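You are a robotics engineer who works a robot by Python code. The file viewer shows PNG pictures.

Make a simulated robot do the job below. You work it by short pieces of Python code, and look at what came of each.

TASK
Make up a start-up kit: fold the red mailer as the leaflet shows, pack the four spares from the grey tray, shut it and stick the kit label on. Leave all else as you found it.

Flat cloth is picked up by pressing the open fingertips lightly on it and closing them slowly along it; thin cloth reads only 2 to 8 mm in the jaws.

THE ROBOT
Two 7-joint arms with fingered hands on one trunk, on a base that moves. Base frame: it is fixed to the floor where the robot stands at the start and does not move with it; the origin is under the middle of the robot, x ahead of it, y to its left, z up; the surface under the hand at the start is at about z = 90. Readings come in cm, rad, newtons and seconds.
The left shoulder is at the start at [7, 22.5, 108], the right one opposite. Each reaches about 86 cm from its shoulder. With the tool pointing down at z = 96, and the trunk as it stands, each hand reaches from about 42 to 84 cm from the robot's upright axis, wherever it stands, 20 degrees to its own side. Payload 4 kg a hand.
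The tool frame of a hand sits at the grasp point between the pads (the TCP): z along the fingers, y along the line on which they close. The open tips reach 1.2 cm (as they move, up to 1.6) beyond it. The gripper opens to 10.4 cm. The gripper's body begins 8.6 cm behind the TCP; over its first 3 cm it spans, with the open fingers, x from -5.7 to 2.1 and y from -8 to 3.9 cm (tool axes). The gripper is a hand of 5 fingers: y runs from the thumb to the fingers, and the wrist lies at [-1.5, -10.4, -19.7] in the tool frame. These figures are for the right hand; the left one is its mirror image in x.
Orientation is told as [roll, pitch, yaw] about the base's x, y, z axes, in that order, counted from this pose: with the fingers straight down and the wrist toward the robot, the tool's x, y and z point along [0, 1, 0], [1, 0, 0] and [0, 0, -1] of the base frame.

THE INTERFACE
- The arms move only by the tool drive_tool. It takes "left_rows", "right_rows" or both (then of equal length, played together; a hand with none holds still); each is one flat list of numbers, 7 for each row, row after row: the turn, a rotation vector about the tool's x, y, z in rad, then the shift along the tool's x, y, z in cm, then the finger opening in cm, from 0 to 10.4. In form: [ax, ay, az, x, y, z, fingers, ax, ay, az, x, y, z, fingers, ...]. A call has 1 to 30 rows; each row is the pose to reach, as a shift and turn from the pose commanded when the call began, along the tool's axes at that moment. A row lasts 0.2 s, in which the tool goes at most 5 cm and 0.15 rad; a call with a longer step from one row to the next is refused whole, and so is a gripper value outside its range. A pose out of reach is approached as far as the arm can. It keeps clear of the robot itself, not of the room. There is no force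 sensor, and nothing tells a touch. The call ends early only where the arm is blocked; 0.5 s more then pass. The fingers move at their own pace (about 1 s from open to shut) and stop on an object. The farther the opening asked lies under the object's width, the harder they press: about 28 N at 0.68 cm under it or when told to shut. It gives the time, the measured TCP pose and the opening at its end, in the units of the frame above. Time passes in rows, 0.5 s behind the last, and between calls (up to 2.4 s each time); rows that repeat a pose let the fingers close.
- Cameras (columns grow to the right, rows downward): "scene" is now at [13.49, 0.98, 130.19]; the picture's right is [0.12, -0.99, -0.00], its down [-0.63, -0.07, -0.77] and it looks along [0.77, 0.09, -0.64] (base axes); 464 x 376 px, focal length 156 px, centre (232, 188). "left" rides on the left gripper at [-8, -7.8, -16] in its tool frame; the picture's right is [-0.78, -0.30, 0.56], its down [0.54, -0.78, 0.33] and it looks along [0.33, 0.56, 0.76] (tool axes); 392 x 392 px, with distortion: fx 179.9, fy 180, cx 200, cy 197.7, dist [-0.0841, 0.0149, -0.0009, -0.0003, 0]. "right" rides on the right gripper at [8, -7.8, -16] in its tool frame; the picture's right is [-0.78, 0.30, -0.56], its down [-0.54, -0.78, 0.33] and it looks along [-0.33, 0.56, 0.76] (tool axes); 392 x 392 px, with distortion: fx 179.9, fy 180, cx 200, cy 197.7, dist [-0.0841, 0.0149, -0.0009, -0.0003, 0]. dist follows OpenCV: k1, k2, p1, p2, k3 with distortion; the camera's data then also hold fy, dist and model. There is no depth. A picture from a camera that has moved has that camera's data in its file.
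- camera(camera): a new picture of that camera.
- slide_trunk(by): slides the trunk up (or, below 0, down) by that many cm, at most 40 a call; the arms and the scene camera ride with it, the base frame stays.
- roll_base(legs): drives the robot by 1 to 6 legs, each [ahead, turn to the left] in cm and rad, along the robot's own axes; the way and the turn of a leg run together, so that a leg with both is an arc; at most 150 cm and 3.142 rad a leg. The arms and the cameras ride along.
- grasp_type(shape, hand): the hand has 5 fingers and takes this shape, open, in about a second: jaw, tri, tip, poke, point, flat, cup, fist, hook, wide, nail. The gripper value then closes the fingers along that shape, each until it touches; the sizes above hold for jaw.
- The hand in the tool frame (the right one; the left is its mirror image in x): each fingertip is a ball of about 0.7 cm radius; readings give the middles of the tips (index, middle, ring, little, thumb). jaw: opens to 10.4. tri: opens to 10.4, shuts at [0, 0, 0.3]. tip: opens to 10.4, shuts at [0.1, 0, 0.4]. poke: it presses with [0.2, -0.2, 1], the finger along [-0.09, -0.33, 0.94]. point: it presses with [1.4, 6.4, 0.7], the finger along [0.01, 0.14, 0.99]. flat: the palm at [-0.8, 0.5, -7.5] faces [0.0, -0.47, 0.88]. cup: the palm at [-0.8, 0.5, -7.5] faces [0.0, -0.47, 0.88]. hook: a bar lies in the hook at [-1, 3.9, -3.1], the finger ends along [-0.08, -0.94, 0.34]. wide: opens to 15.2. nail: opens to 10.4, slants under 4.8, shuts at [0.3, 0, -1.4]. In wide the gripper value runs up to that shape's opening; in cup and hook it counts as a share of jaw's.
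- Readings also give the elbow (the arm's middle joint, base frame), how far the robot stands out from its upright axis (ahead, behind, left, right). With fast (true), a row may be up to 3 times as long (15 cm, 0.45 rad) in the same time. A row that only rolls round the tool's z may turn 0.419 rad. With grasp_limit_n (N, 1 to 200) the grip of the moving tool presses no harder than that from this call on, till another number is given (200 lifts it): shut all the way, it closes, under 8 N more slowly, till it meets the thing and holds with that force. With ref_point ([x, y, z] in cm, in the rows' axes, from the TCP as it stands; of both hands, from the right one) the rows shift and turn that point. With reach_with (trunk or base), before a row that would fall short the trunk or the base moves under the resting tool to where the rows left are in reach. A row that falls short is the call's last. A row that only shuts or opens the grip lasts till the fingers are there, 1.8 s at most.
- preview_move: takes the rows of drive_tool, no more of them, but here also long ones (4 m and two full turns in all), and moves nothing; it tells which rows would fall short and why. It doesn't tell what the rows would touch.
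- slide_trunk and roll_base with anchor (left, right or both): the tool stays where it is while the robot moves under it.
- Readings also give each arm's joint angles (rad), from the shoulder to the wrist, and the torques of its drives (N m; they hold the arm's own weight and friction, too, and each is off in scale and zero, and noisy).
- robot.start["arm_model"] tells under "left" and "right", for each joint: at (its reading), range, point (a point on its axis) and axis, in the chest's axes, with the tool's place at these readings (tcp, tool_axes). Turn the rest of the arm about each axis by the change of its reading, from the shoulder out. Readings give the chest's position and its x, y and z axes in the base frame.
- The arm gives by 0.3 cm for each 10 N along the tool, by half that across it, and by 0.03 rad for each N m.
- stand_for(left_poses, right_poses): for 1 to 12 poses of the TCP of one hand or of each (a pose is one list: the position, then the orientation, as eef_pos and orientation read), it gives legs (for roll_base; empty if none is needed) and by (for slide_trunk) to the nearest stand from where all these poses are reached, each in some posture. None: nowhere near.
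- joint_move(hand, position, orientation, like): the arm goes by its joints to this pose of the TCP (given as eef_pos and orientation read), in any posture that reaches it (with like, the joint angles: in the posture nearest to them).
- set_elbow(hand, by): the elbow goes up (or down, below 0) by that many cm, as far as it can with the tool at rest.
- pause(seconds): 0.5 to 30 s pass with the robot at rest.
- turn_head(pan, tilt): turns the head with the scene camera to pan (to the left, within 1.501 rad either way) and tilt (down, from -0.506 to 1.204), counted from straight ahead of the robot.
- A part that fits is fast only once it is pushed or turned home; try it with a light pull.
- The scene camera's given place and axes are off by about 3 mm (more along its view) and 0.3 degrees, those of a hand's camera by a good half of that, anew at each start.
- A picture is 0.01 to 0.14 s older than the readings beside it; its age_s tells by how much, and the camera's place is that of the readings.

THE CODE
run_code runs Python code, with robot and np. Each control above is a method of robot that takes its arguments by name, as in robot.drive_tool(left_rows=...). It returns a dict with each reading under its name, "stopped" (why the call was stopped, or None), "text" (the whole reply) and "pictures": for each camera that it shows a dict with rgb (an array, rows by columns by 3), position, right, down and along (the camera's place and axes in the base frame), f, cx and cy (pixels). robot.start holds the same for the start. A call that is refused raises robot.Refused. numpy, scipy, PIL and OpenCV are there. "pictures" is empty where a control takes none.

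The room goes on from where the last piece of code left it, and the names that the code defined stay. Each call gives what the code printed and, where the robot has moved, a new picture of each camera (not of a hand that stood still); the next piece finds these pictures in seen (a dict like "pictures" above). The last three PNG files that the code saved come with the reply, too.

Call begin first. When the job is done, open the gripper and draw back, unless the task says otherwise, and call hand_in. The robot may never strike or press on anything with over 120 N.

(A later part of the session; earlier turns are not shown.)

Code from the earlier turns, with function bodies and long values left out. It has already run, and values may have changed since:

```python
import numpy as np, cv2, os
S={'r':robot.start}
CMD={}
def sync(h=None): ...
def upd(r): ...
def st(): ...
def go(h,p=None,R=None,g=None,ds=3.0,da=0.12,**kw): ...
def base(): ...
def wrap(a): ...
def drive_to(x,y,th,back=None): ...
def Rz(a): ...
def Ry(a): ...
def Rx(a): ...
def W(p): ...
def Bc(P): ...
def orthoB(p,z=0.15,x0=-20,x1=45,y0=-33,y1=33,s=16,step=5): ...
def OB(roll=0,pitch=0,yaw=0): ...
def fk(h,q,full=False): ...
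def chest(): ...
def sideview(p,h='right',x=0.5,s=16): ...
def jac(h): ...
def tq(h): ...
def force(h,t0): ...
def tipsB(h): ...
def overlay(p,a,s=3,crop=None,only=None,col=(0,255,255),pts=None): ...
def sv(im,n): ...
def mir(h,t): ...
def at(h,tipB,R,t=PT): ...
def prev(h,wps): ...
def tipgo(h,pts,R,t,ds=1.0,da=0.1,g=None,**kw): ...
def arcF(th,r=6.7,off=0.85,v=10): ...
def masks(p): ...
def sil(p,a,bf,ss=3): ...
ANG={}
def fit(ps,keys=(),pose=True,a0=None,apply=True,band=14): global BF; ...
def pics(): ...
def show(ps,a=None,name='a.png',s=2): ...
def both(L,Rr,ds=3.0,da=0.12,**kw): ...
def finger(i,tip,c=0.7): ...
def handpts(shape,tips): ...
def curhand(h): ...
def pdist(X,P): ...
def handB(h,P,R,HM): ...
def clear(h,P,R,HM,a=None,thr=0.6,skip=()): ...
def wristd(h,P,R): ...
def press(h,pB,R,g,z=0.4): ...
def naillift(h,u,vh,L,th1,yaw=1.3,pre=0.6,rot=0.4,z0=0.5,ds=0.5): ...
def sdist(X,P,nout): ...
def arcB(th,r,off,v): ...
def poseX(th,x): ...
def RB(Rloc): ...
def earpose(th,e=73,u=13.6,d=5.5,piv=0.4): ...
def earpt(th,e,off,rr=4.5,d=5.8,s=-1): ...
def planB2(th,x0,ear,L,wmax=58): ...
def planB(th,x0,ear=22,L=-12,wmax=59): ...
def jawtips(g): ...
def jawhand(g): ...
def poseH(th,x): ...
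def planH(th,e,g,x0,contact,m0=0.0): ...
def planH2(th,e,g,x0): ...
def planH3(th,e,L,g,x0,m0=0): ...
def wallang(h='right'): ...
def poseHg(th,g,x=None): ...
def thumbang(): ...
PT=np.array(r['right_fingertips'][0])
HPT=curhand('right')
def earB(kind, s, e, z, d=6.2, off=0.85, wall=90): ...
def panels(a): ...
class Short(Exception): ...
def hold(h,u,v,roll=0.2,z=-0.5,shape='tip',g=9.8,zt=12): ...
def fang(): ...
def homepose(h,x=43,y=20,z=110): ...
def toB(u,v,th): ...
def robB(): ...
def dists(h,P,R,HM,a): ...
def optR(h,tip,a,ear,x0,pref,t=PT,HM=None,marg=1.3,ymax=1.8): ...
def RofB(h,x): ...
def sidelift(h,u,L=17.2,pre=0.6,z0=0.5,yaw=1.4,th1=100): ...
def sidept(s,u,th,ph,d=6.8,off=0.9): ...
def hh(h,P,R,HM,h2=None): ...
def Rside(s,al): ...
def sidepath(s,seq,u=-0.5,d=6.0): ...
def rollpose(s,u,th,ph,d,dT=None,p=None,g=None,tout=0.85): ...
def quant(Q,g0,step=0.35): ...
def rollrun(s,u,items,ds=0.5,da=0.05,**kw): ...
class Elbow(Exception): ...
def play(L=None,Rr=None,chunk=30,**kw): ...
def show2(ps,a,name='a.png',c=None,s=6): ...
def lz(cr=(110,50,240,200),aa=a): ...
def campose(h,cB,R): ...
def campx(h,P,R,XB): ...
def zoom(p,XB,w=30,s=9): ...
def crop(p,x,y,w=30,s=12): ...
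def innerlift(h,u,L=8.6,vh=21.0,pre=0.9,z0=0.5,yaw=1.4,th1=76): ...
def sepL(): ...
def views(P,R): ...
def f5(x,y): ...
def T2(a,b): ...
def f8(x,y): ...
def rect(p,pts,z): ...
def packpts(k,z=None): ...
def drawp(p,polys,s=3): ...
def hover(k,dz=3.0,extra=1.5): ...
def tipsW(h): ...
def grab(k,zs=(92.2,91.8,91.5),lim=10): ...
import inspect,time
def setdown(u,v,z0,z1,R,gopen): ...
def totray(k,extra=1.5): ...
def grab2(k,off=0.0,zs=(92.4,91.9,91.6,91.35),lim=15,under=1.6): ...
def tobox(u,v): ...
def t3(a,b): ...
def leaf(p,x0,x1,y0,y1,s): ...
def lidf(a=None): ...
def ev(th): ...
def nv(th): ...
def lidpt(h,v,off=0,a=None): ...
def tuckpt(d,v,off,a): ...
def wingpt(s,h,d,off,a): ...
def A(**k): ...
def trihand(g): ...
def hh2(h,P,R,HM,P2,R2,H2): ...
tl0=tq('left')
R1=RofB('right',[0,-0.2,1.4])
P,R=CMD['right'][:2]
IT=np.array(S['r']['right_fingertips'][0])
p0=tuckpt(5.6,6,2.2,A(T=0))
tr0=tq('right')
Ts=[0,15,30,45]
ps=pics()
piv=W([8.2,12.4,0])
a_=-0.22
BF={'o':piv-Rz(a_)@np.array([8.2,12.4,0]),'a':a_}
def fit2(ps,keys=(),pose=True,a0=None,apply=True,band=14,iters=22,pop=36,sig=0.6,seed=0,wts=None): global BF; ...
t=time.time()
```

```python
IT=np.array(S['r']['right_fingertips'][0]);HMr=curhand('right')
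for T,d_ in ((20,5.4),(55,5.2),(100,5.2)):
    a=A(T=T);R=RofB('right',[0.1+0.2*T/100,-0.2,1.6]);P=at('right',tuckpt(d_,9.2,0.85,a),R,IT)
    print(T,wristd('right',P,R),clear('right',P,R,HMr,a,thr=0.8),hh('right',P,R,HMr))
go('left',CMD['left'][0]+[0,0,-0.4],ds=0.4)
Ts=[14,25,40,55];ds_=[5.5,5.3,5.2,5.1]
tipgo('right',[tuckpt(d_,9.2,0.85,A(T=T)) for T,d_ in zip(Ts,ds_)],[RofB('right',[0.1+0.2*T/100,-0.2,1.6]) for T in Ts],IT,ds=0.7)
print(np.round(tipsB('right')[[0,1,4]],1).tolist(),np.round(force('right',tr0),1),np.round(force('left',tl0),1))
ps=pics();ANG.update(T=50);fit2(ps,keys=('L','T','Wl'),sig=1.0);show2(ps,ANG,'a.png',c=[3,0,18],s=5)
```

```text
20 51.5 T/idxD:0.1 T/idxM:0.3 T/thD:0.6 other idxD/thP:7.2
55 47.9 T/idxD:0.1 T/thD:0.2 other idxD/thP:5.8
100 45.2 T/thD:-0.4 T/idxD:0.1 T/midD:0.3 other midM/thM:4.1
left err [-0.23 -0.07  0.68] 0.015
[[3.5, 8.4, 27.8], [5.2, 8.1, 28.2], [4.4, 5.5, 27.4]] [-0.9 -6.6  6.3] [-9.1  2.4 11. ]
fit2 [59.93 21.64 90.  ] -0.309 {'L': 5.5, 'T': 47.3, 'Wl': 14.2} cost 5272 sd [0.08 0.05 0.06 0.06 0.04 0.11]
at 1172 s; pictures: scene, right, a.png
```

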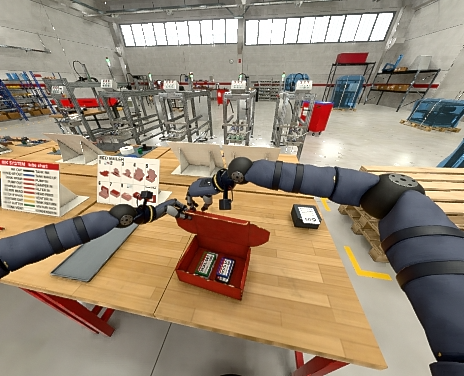

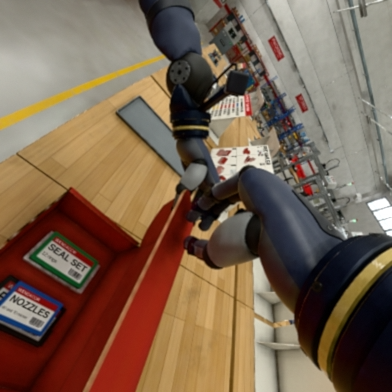

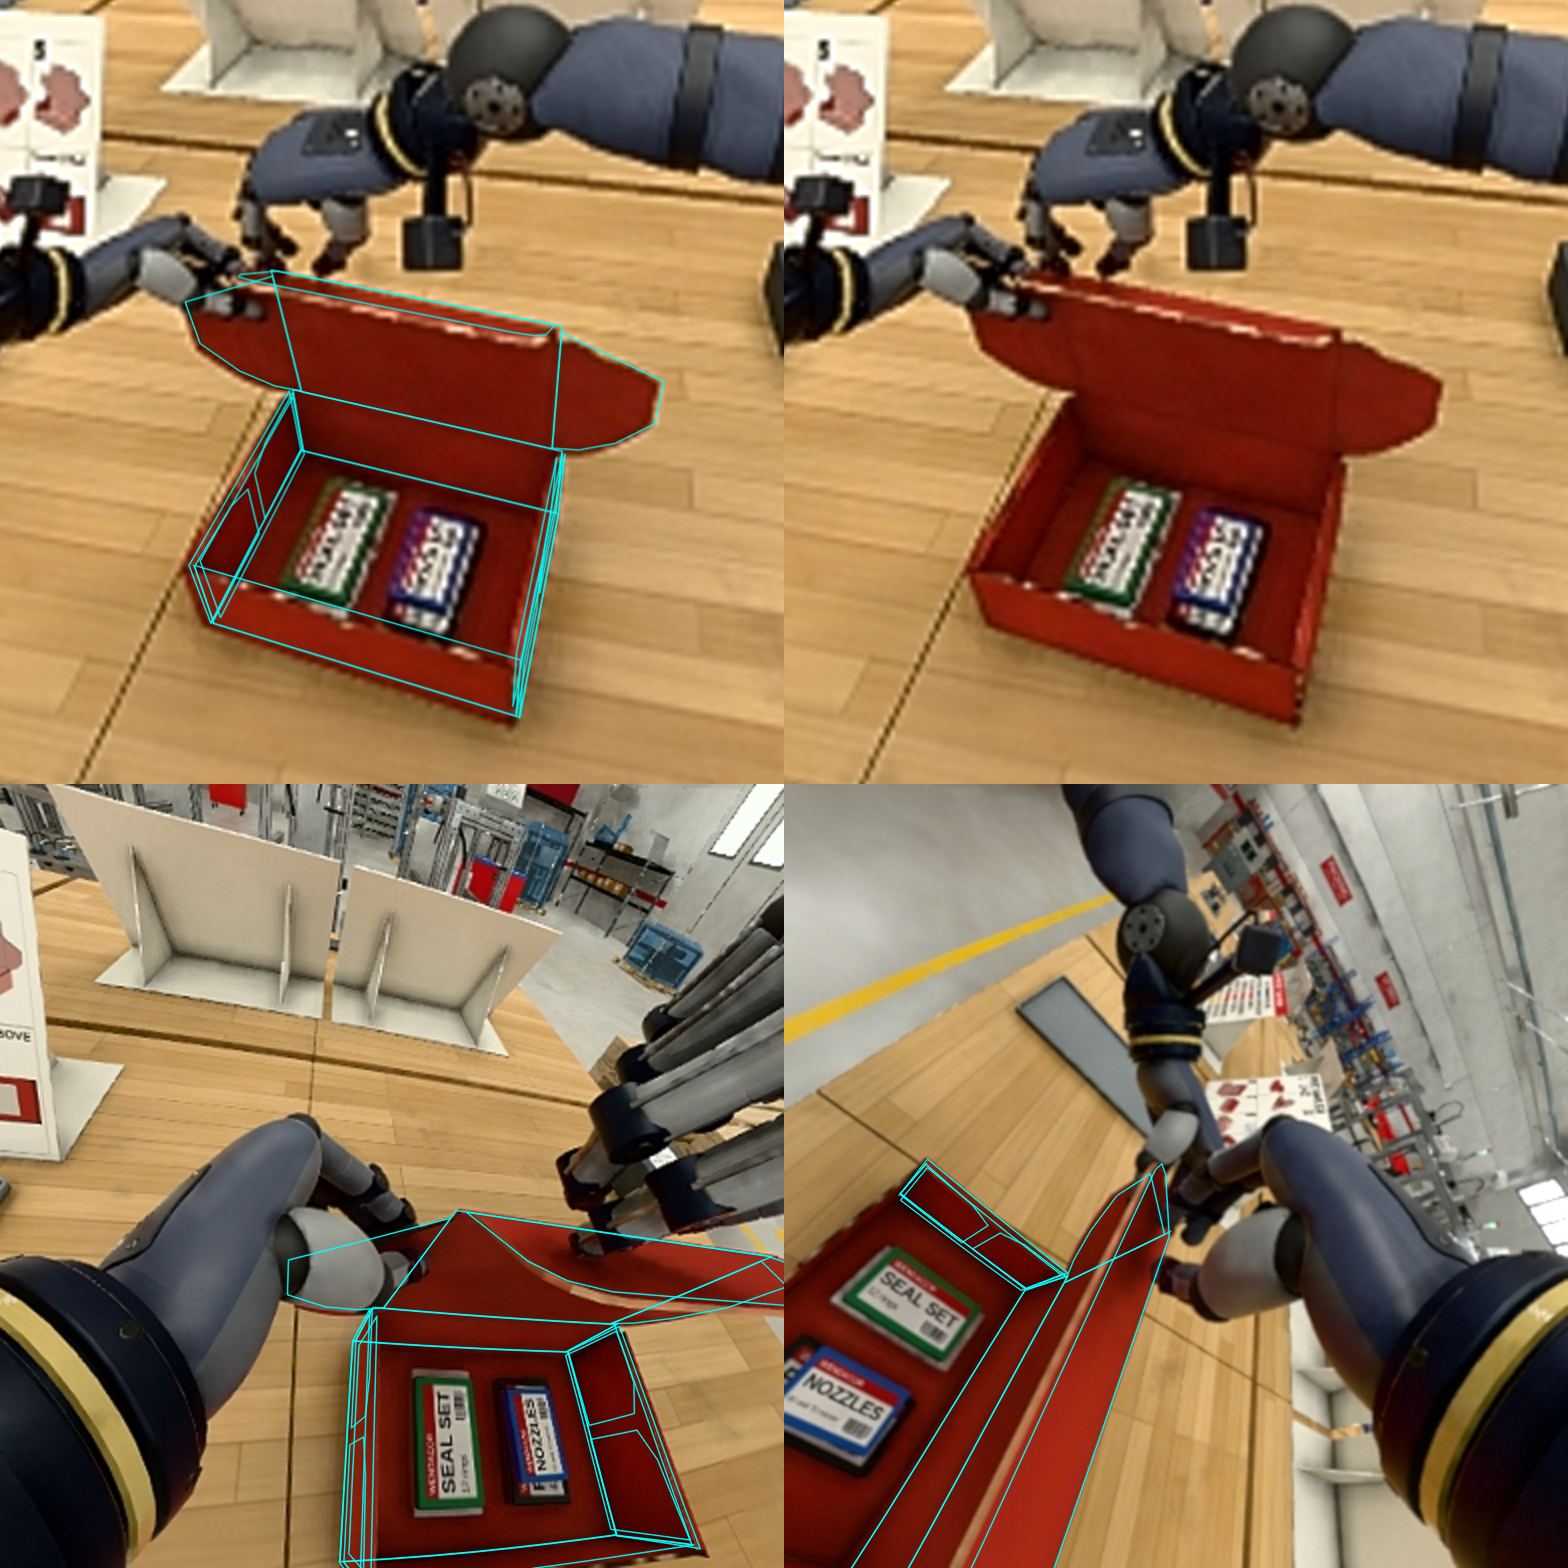

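```python
tb=tipsB('right')[0];Cc=lidpt(15.3,0);print(np.round(tb,2),np.round(Cc,2),'r',np.linalg.norm((tb-Cc)[[0,2]]),'ang',np.degrees(np.arctan2(-(tb-Cc)[0],(tb-Cc)[2])))
v_=float(tb[1])
Ts=[55,70,85,100]
tipgo('right',[tuckpt(5.2,v_,0.85,A(T=T,L=5)) for T in Ts],[RofB('right',[0.2+0.15*(T-55)/45,-0.1,1.65]) for T in Ts],IT,ds=0.7)
print(np.round(tipsB('right')[[0,1,4]],1).tolist(),np.round(force('right',tr0),1),np.round(force('left',tl0),1))
ps=pics();ANG.update(T=97);fit2(ps,keys=('L','T','Wl'),sig=0.8);show2(ps,ANG,'a.png',c=[3,0,18],s=5)
```

```text
[ 3.85  7.74 27.75] [ 7.21  0.   23.91] r 5.1020601205022125 ang 41.126055886232315
[[1.7, 6.9, 23.8], [3.3, 7.0, 24.5], [2.7, 4.5, 24.0]] [-7.8 -8.9 10.5] [-2.9 -1.2  8.7]
fit2 [59.62 21.66 90.  ] -0.3181 {'L': 3.3, 'T': 87.9, 'Wl': 20.1} cost 3206 sd [0.05 0.02 0.05 0.04 0.16 0.07]
at 1175 s; pictures: scene, right, a.png
```

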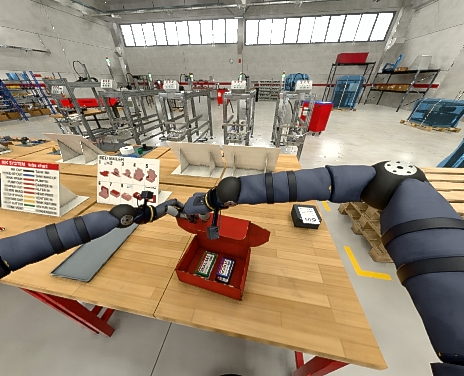

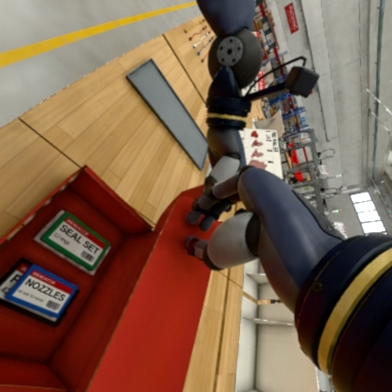

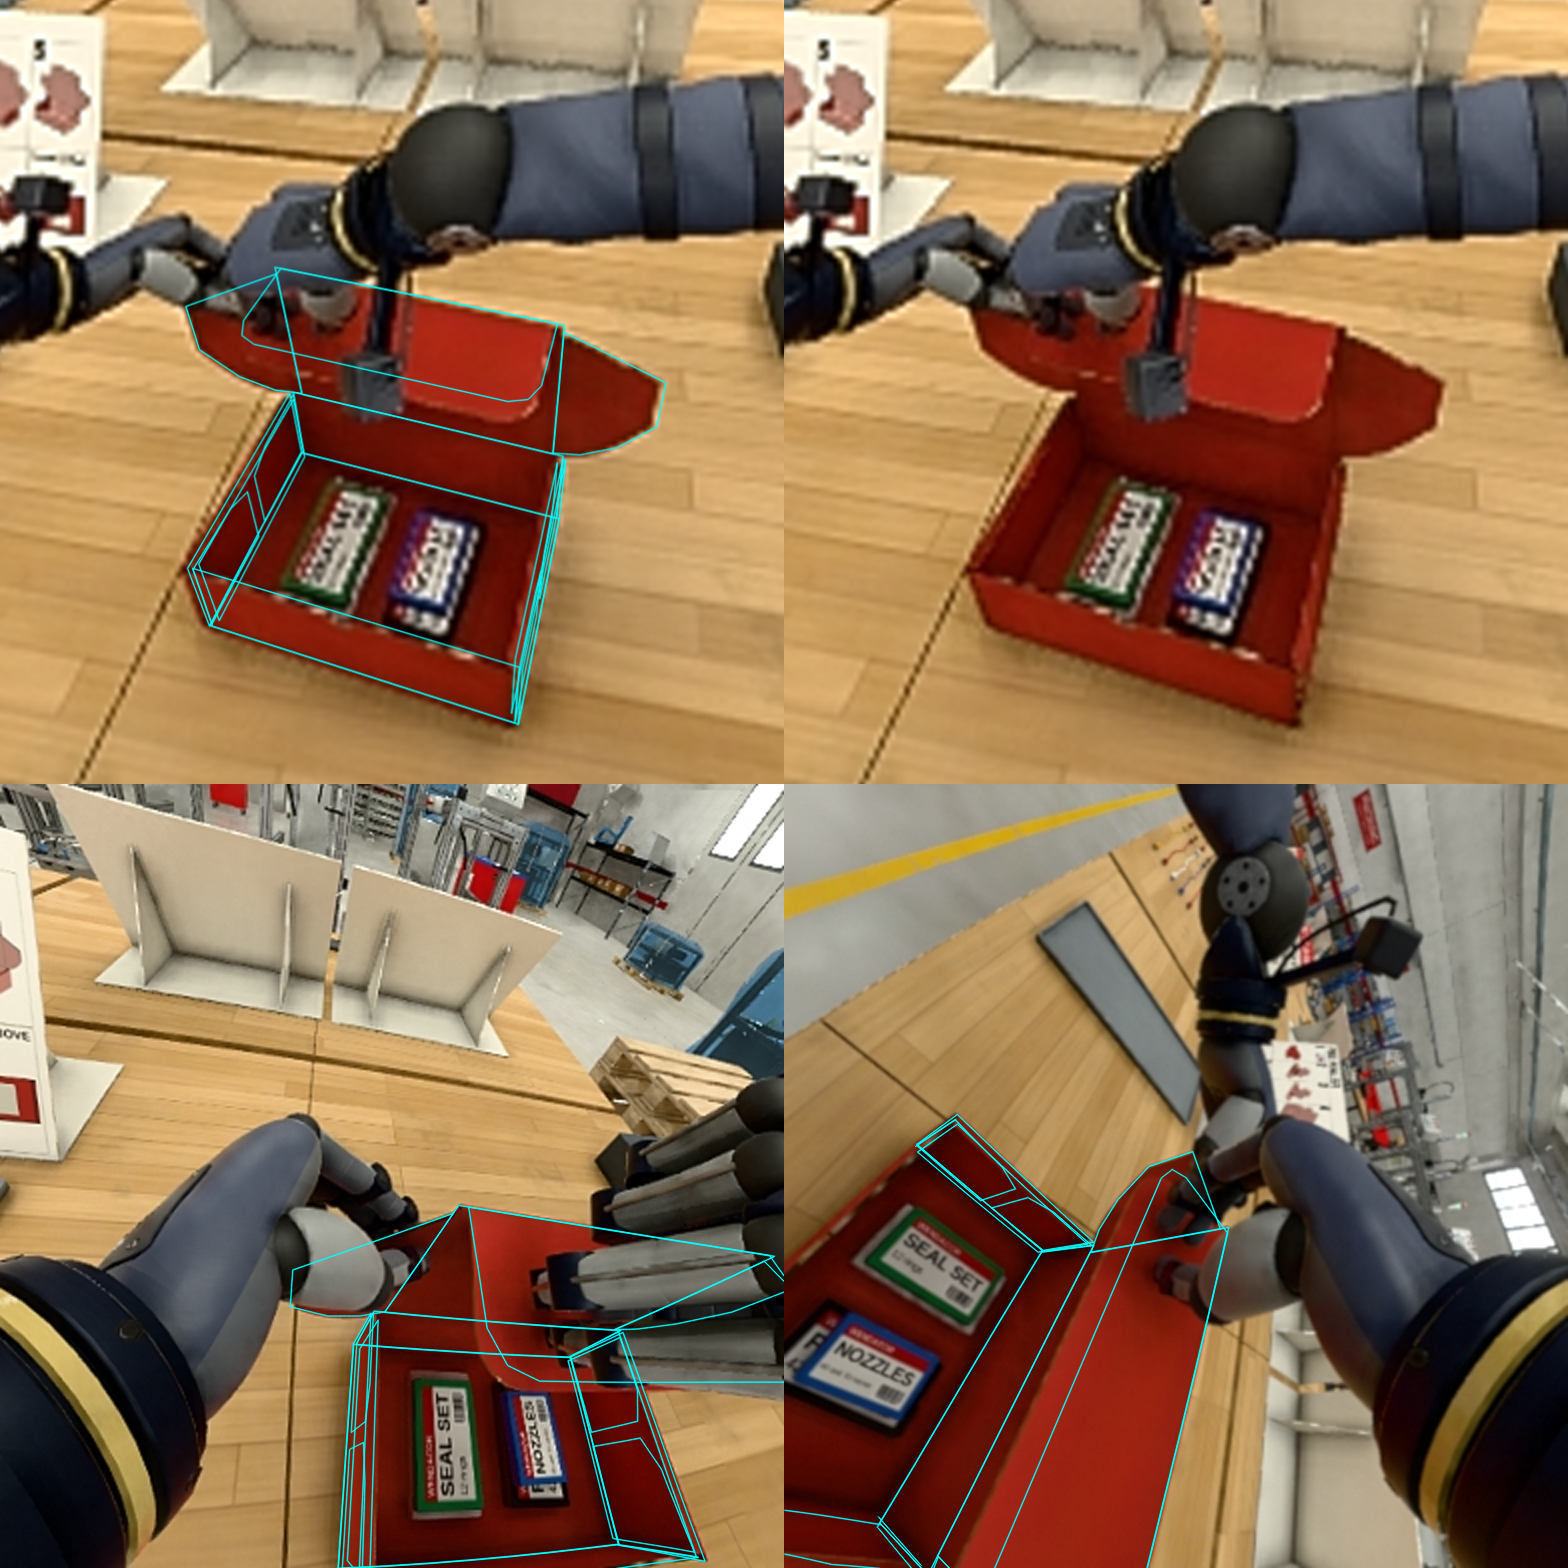

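```python
Ts=[85,65,45]
tipgo('right',[tuckpt(5.6,7.0,1.0,A(T=T,L=4)) for T in Ts]+[[5,4,33]],[RofB('right',[0.3,-0.1,1.6])]*4,IT,ds=1.2)
go('right',W([3,-4,36]),RofB('right',[0.2,0,1.57]))
upd(robot.grasp_type(shape='tip',hand='right'));CMD['right'][2]=S['r']['right_width']
go('right',g=9.8)
print(np.round(S['r']['right_fingertips'],2).tolist())
ps=pics();ANG.update(T=62,L=2,Wl=12);fit2(ps,keys=('L','T','Wl'),sig=0.8);show2(ps,ANG,'a.png',c=[3,0,18],s=5)
print(np.round(tipsB('left'),1).tolist())
```

```text
[[-0.02, 5.63, 0.28], [-0.9, -0.4, -4.69], [-2.43, -0.66, -5.52], [-3.72, -0.82, -6.23], [0.03, -5.68, 0.28]]
fit2 [60.42 21.12 90.  ] -0.268 {'L': 2.9, 'T': 65.0, 'Wl': 24.2} cost 3339 sd [0.08 0.05 0.05 0.06 0.05 0.12]
[[8.2, 11.9, 20.5], [7.9, 13.0, 19.0], [7.5, 14.4, 17.9], [6.7, 16.0, 17.5], [6.8, 12.0, 20.0]]
at 1181 s; pictures: scene, right, a.png
```

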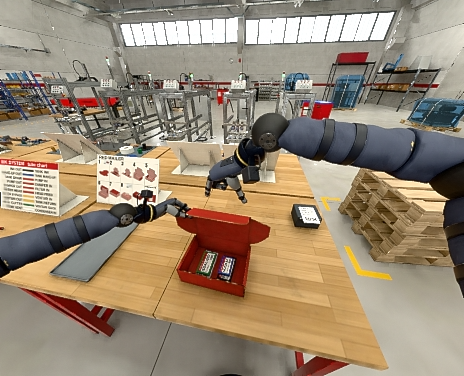

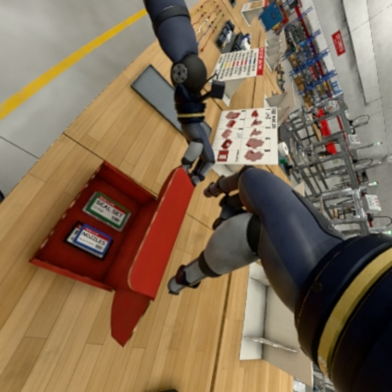

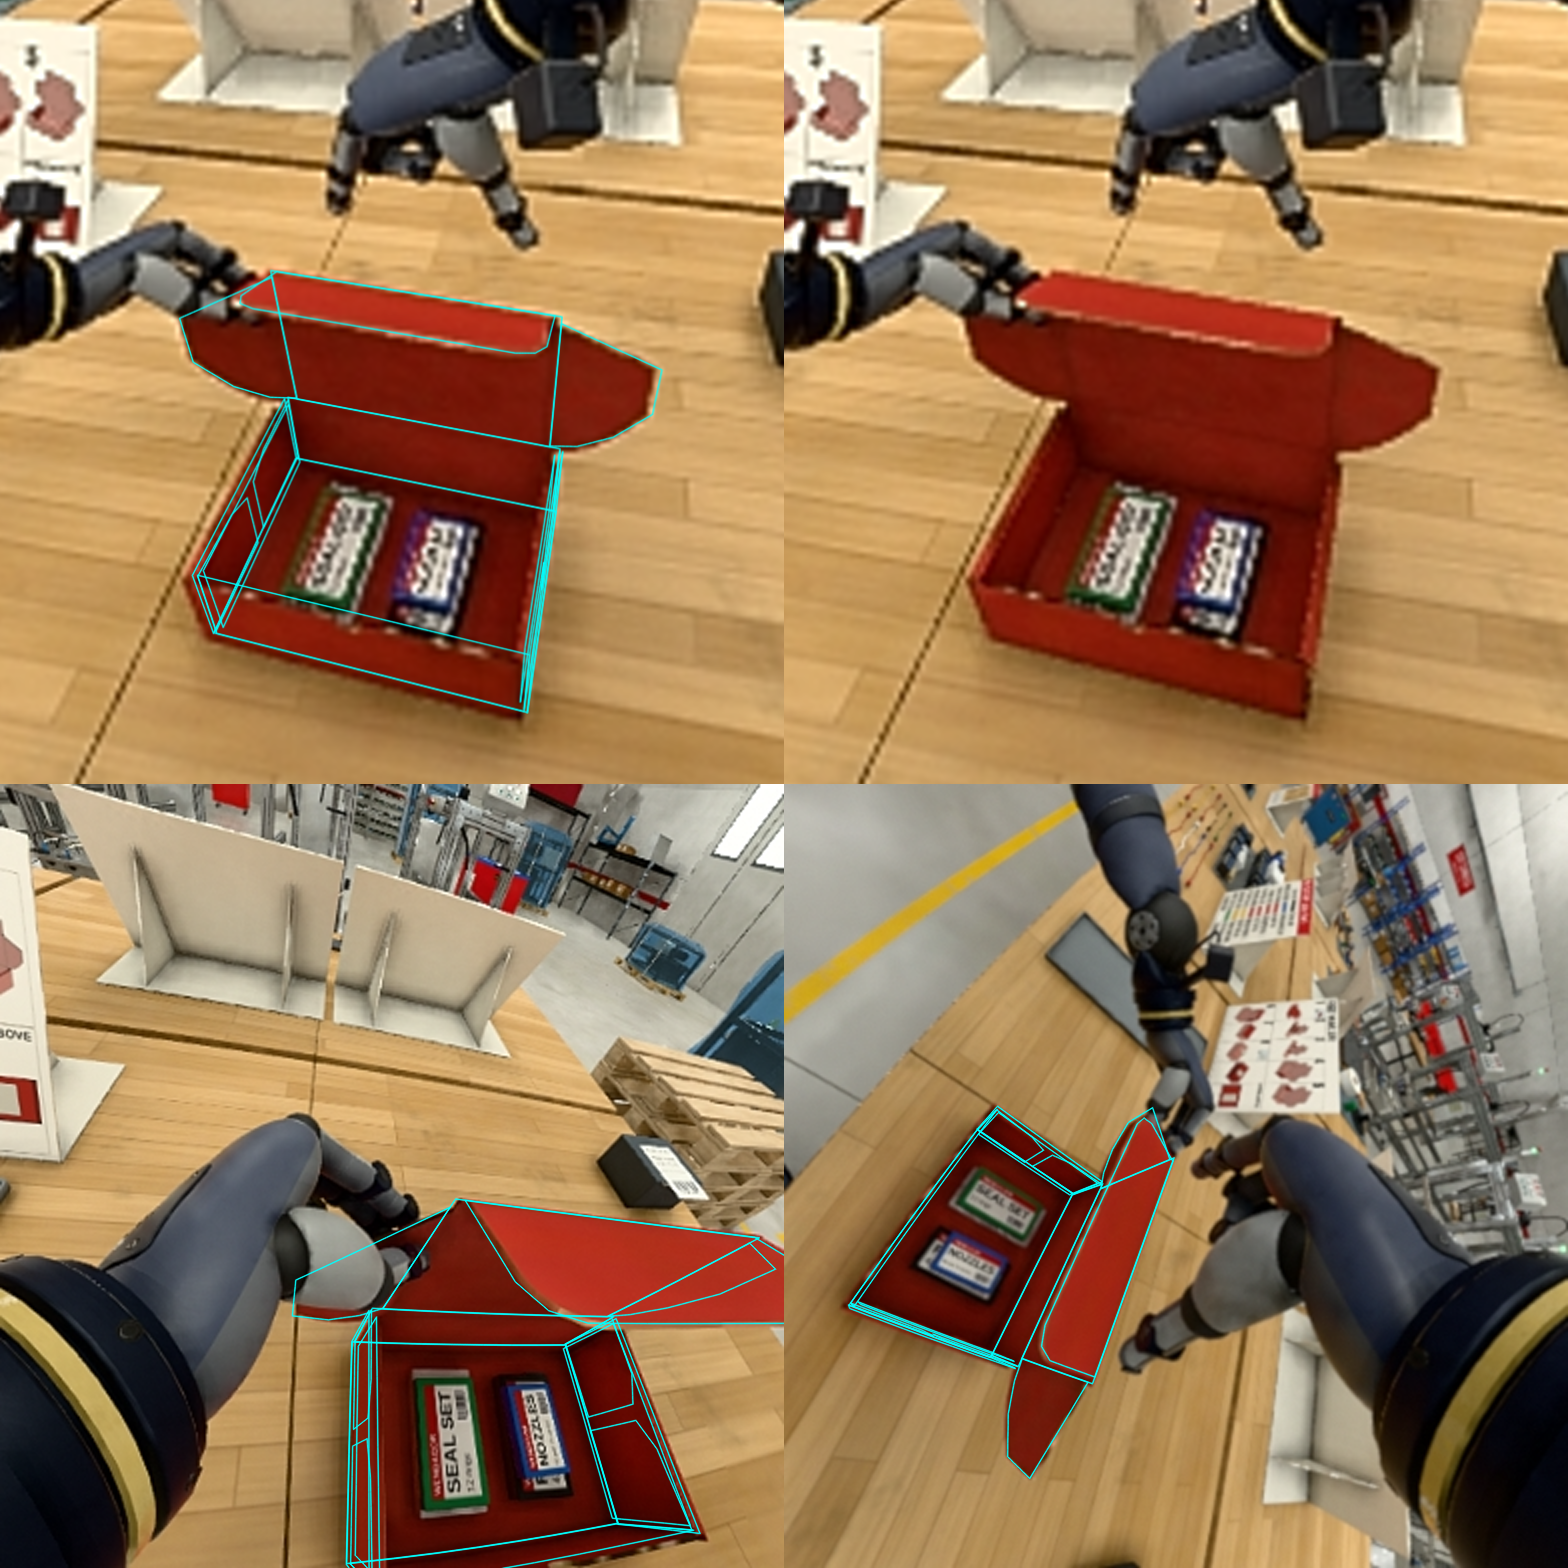

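```python
go('left',CMD['left'][0]+[0,0,0.9],ds=0.5);P,R=CMD['left'][:2];play([[P,R,5.0]]*2,None,grasp_limit_n=200)
go('left',P-11*R[:,2],ds=2)
pl,Rl=homepose('left',x=40,y=26,z=120);pr,Rr_=homepose('right',x=40,y=26,z=120)
both([(pl,Rl,9.0)],[(W([-3,-20,36]),None,None),(pr,Rr_,9.8)],chunk=8)
upd(robot.grasp_type(shape='point',hand='left'));CMD['left'][2]=S['r']['left_width']
upd(robot.roll_base(legs=[[-10,0]]));sync()
q=W([-59,0,0]);drive_to(q[0],q[1],BF['a'],back=False)
print(robB())
upd(robot.roll_base(legs=[[float(-48.5-Bc([*base()[:2],0])[0]),0]]));sync()
print(robB())
ps=pics();ANG.update(Wl=5);fit2(ps,keys=('L','T','Wl'),sig=0.8);show2(ps,ANG,'a.png',c=[3,0,14],s=5);st()
```

```text
[-59.25   0.53   0.08]
[-48.33   0.92   0.08]
fit2 [60.6  21.06 90.  ] -0.2254 {'L': 2.1, 'T': 80.8, 'Wl': 12.2} cost 2736 sd [0.08 0.03 0.03 0.07 0.17 0.08]
left [57.81, 53.25, 120.0] [0.003, -0.146, -0.988] w 9.62 point q [1.456, 1.599, -1.19, 2.32, 1.806, -0.972, -0.07] el [32.03, 88.41, 131.63]
right [48.28, 2.39, 119.92] [-0.002, -0.149, 0.614] w 9.42 tip q [1.929, 1.593, -1.662, 2.323, 1.796, -0.977, -0.063] el [11.57, -20.72, 131.18]
t 1204.1 base [14.06, 34.8, -0.183] chest [13.77, 35.11, 131.13]
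at 1204 s; pictures: scene, right, left, a.png
```

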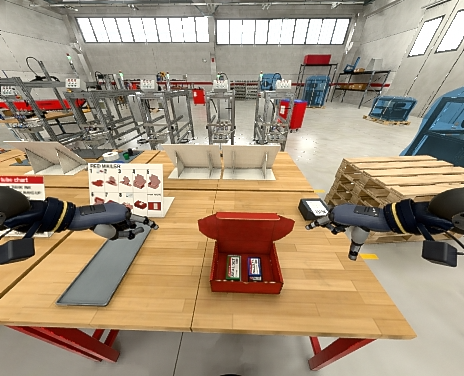

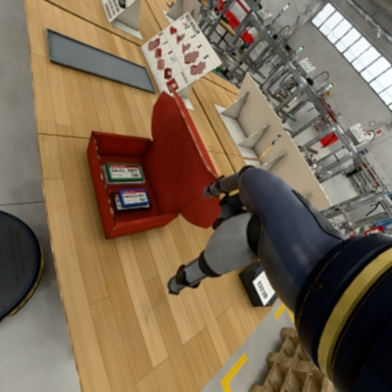

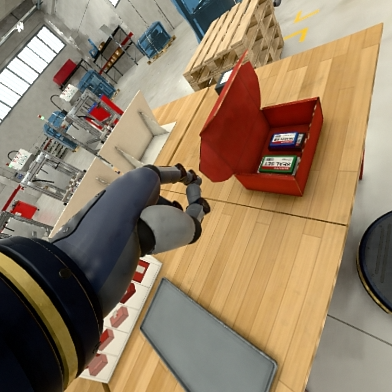

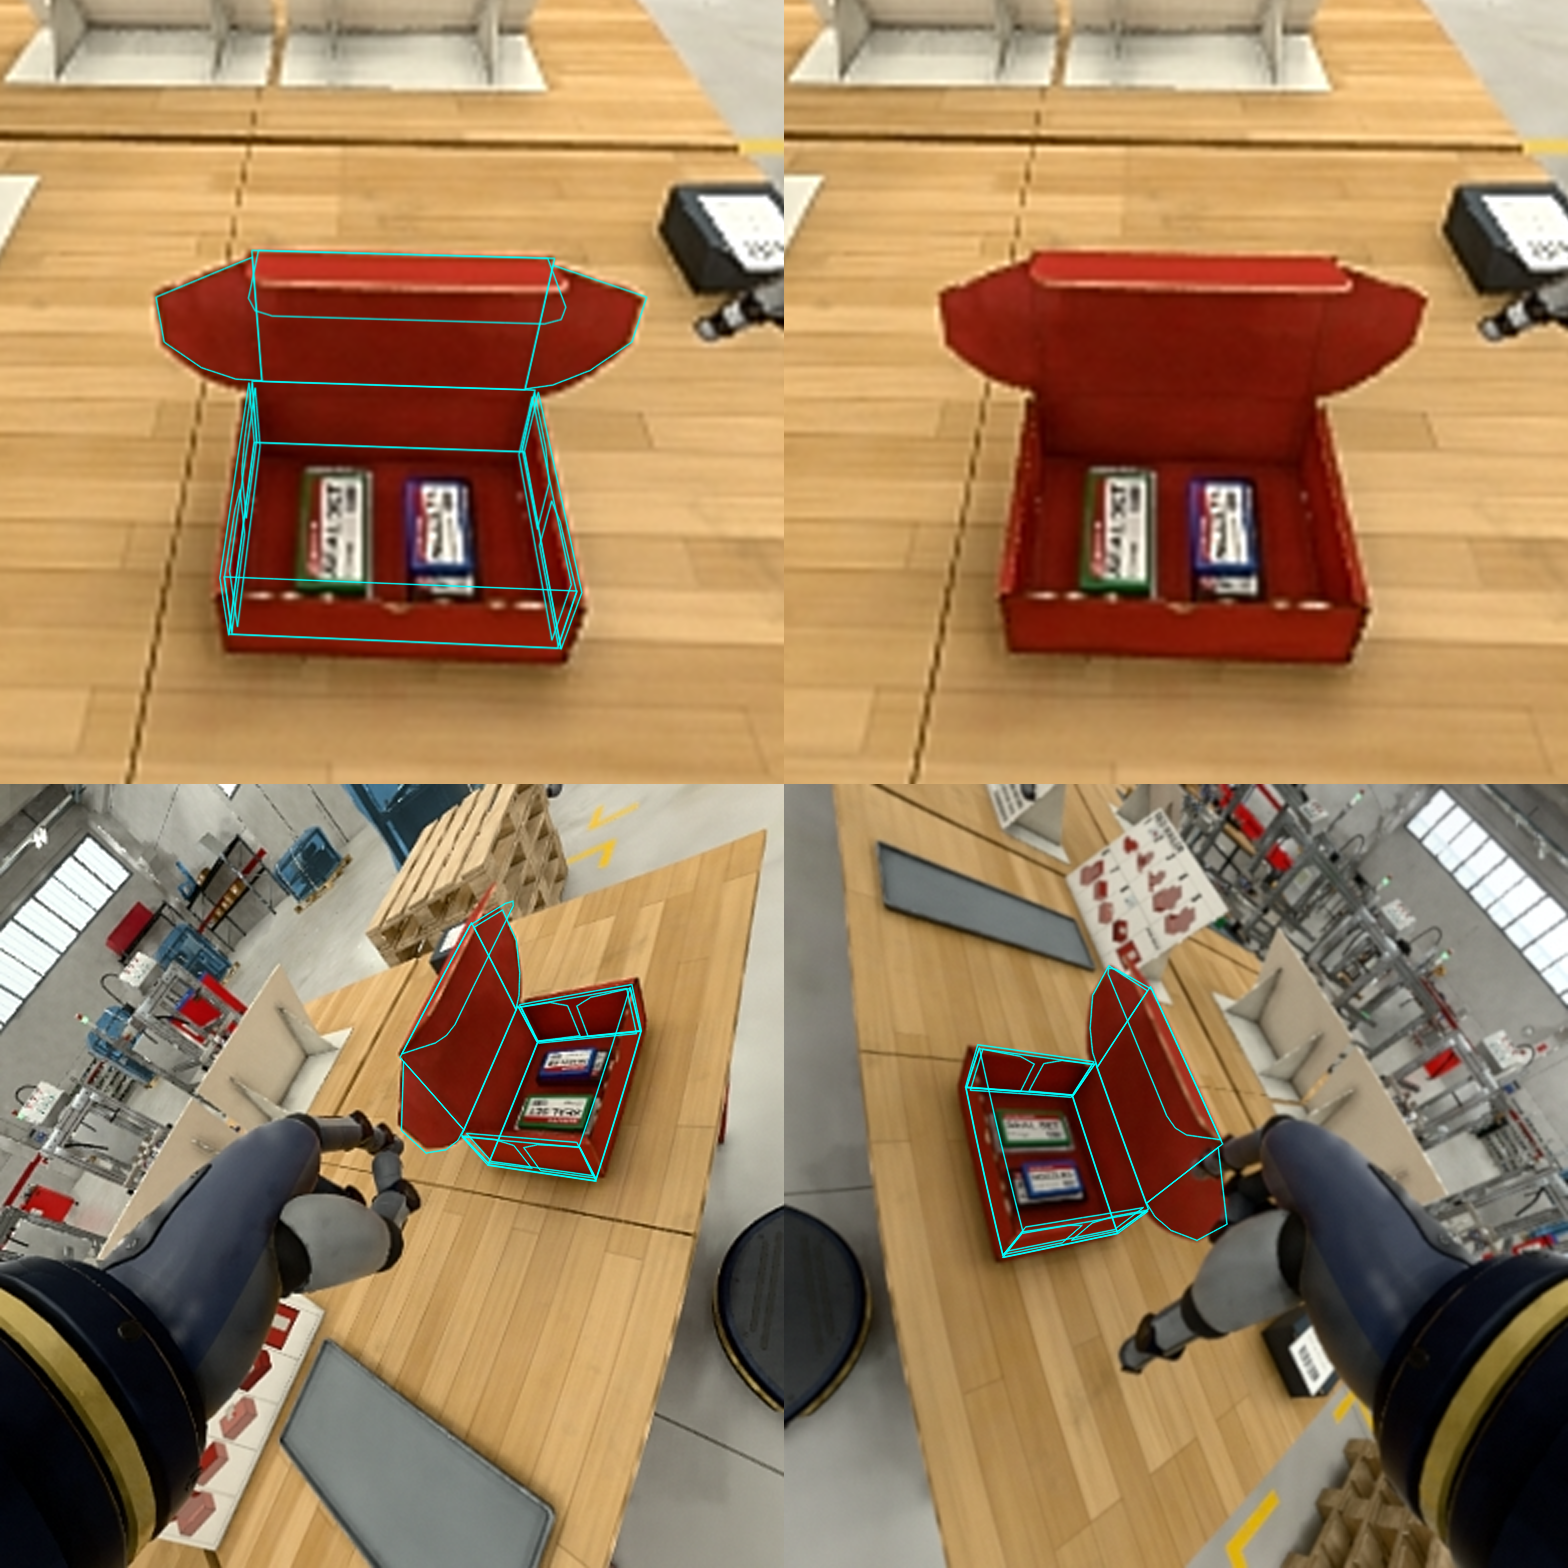

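```python
def fit3(ps,keys=(),pose=True,a0=None,apply=True,band=16,quiet=False):
    global BF
    a0=dict(ANG if a0 is None else a0);M=[]
    for p in ps:
        red,bg=masks(p);near=cv2.dilate((sil(p,a0,BF)>0).astype(np.uint8),np.ones((2*band+1,)*2,np.uint8))
        if near.sum()==0: M.append(None);continue
        ys,xs=np.nonzero(near);sl=(slice(ys.min(),ys.max()+1),slice(xs.min(),xs.max()+1))
        M.append(((red*near)[sl],(bg*near)[sl],sl,1.7 if 'dist' not in p else 1))
    def un(x):
        a=dict(a0);bf=dict(BF);i=0
        if pose: bf={'o':BF['o']+np.array([x[0],x[1],0]),'a':BF['a']+x[2]*0.05};i=3
        for k in keys: a[k]=float(a0.get(k,0)+x[i]*(5 if k in('L','B') else 10));i+=1
        return a,bf
    def res(x,sg):
        a,bf=un(x);o=[]
        for p,m in zip(ps,M):
            if m is None: continue
            red,bg,sl,w=m;s=sil(p,a,bf)[sl];o.append(w*cv2.GaussianBlur(s*bg-(1-s)*red,(0,0),sg).ravel())
        return np.concatenate(o+[1.0*x])
    n=3*pose+len(keys);x=np.zeros(n)
    for sg,e,its in ((3,0.3,5),(1.5,0.15,4),(0.8,0.1,4)):
        r=res(x,sg)
        for it in range(its):
            J=np.stack([(res(x+e*np.eye(n)[i],sg)-res(x-e*np.eye(n)[i],sg))/(2*e) for i in range(n)],1)
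            dx=-np.linalg.solve(J.T@J+1e-3*np.eye(n),J.T@r);best=None
            for t in (2.5,1.5,1,0.4):
                r2=res(x+t*dx,sg)
                if r2@r2<r@r and (best is None or r2@r2<best[1]@best[1]): best=(t,r2)
            if best is None: break
            x=x+best[0]*dx;r=best[1]
    a,bf=un(x)
    if not quiet: print('fit3',np.round(bf['o'],2),round(bf['a'],4),{k:round(a[k],1) for k in keys},'cost',round(float(r@r)))
    if apply: BF=bf;ANG.update(a)
    return a,bf
ANG.update(T=63,L=0,Wl=3,Wr=0);t=time.time();fit3(ps,keys=('L','T','Wl','Wr'));print(time.time()-t);show2(ps,ANG,'a.png',c=[3,0,14],s=5)
```

```text
fit3 [60.1 21.  90. ] -0.2235 {'L': -0.2, 'T': 63.0, 'Wl': 11.6, 'Wr': -1.7} cost 1376
3.710285186767578
at 1204 s; pictures: a.png
```

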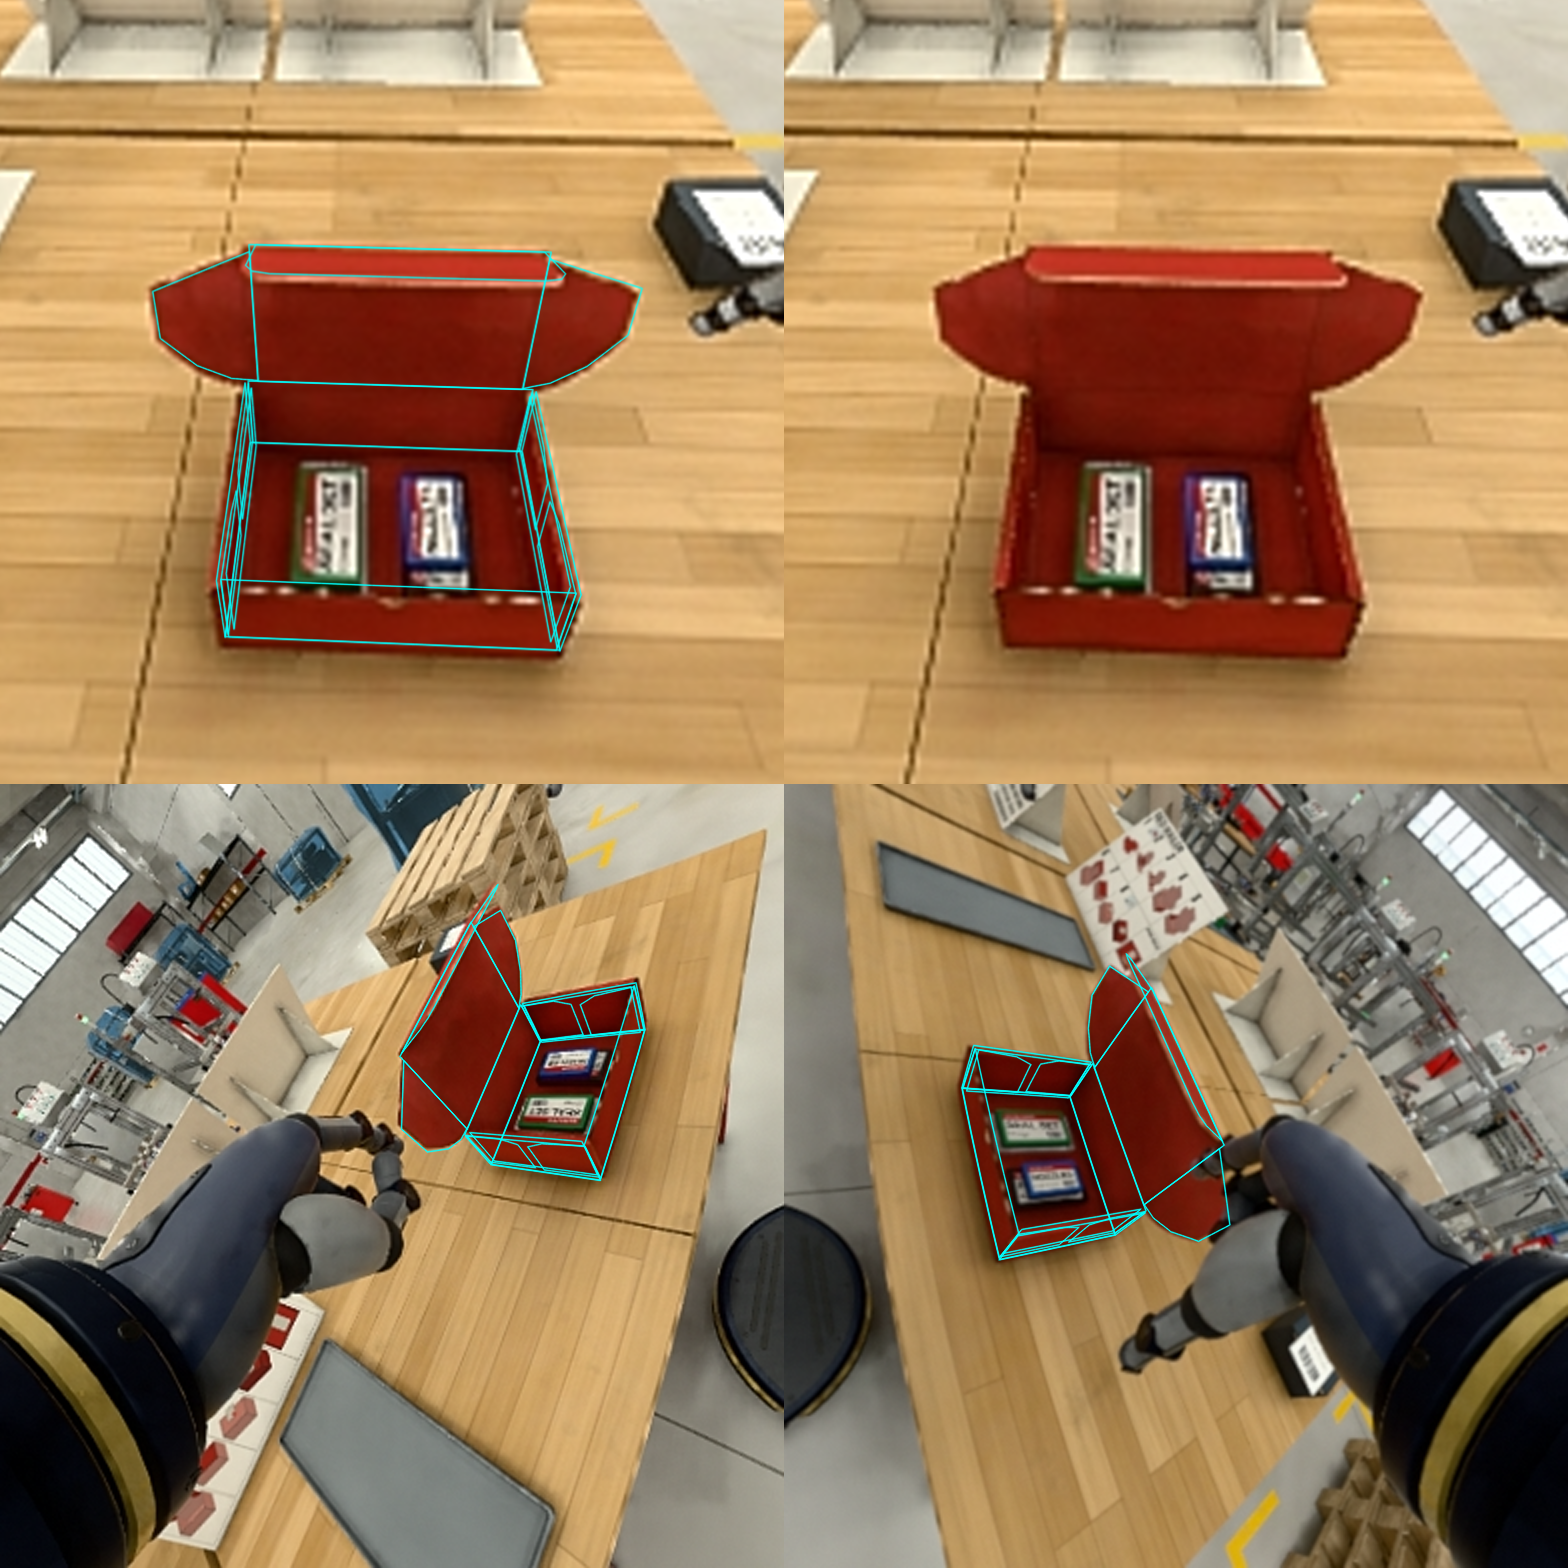

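```python
RH=RofB('right',[0.15,0,1.57]);TT=np.array([0,0,0.28])
hp=tuckpt(1.0,2.0,0.9,ANG);print(np.round(hp,2))
HMh=curhand('right');Ph=at('right',hp,RH,TT);print(wristd('right',Ph,RH),clear('right',Ph,RH,HMh,A(T=80),thr=1.0))
for lean in (0.9,1.1,1.3):
  for yw in (0,-0.3):
    RL=RB(Rz(yw))@OB(-lean,0,0);print('lean',lean,'yaw',yw)
    for w in (10,40,70,98):
        a=A(Wl=w,T=80);P=at('left',wingpt(1,10.0,5.8,0.85,a),RL,PT)
        print('   ',w,wristd('left',P,RL),clear('left',P,RL,HPT,a,thr=1.0),hh2('left',P,RL,HPT,Ph,RH,HMh))
```

```text
[ 8.27  2.   25.21]
48.5 T/thD:0.4 T/idxD:0.4 L/thD:0.6 L/idxD:0.6
lean 0.9 yaw 0
    10 37.0 Wl/idxD:0.1 Wl/idxM:0.5 other idxD/idxD:10.1
    40 34.1 Wl/idxD:0.1 other idxD/idxD:9.7
    70 31.8 Wl/idxD:0.1 other idxD/idxD:8.9
    98 30.8 Wl/idxD:0.1 other idxM/idxD:7.5
lean 0.9 yaw -0.3
    10 43.4 Wl/idxD:0.1 Wl/idxM:0.9 Wl/thD:1 other idxD/idxD:10.1
    40 40.5 Wl/idxD:0.1 other idxD/idxD:9.7
    70 38.0 Wl/idxD:0.1 other idxM/idxD:8.7
    98 36.8 Wl/idxD:0.1 other idxM/idxD:7.2
lean 1.1 yaw 0
    10 38.8 Wl/idxD:0.1 Wl/idxM:0.6 other idxD/idxD:10.1
    40 36.0 Wl/idxD:0.1 other idxD/idxD:9.7
    70 33.7 Wl/idxD:0.1 other idxD/idxD:8.9
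    98 32.6 Wl/idxD:0.1 other idxD/idxD:7.8
lean 1.1 yaw -0.3
    10 45.5 Wl/idxD:0.1 other idxD/idxD:10.1
    40 42.6 Wl/idxD:0.1 other idxD/idxD:9.7
    70 40.1 Wl/idxD:0.1 other idxD/idxD:8.9
    98 38.9 Wl/idxD:0.1 other idxM/idxD:7.5
lean 1.3 yaw 0
    10 40.7 Wl/idxD:0.1 Wl/idxM:0.6 other idxD/idxD:10.1
    40 38.1 Wl/idxD:0.1 other idxD/idxD:9.7
    70 35.9 Wl/idxD:0.1 other idxD/idxD:8.9
    98 34.8 Wl/idxD:0.1 other idxD/idxD:7.8
lean 1.3 yaw -0.3
    10 47.5 Wl/idxD:0.1 other idxD/idxD:10.1
    40 44.7 Wl/idxD:0.1 other idxD/idxD:9.7
    70 42.3 Wl/idxD:0.1 other idxD/idxD:8.9
    98 41.0 Wl/idxD:0.1 other idxD/idxD:7.7
at 1204 s; pictures: none, as the robot has not moved
```

```python
def Rw(s,yw=0.3,lean=1.1): return RB(Rz(-s*yw))@OB(-s*lean,0,0)
pL=wingpt(1,10.0,5.8,2.2,ANG)
both([(at('left',pL+[-2,9,3],Rw(1),PT),Rw(1),None),(at('left',pL+[0,6,0],Rw(1),PT),None,None)],[(W([2,-12,34]),RH,9.8),(at('right',hp+[0,0,5],RH,TT),None,None)],chunk=8)
both([(at('left',pL,Rw(1),PT),None,None)],[(at('right',hp+[0,0,2],RH,TT),None,None)],ds=1.5)
ps=pics();fit3(ps[1:],keys=('L','T','Wl','Wr'));show2(ps,ANG,'a.png',c=[3,0,14],s=5)
print(np.round(tipsB('right')[[0,4]],2).tolist(),np.round(lidpt(15.3,0),2),np.round(tipsB('left')[0],2));st()
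```

```text
fit3 [59.85 20.69 90.  ] -0.2144 {'L': -0.9, 'T': 64.5, 'Wl': 9.6, 'Wr': -1.7} cost 1282
[[8.68, 7.93, 26.94], [8.55, -3.38, 26.91]] [ 8.9   0.   23.93] [ 9.97 17.76 18.65]
left [68.26, 39.52, 107.4] [-1.105, 0.001, -0.519] w 9.62 point q [0.958, 1.049, -1.241, 1.644, 2.457, -0.63, -0.099] el [45.17, 80.11, 121.49]
right [68.72, 21.11, 117.2] [-0.145, -0.002, 1.349] w 9.42 tip q [1.744, 0.567, -1.651, 1.548, 1.986, -0.977, -0.689] el [41.91, -9.41, 136.06]
t 1210.2 base [14.05, 34.8, -0.183] chest [13.98, 35.06, 131.21]
at 1210 s; pictures: scene, right, left, a.png
```

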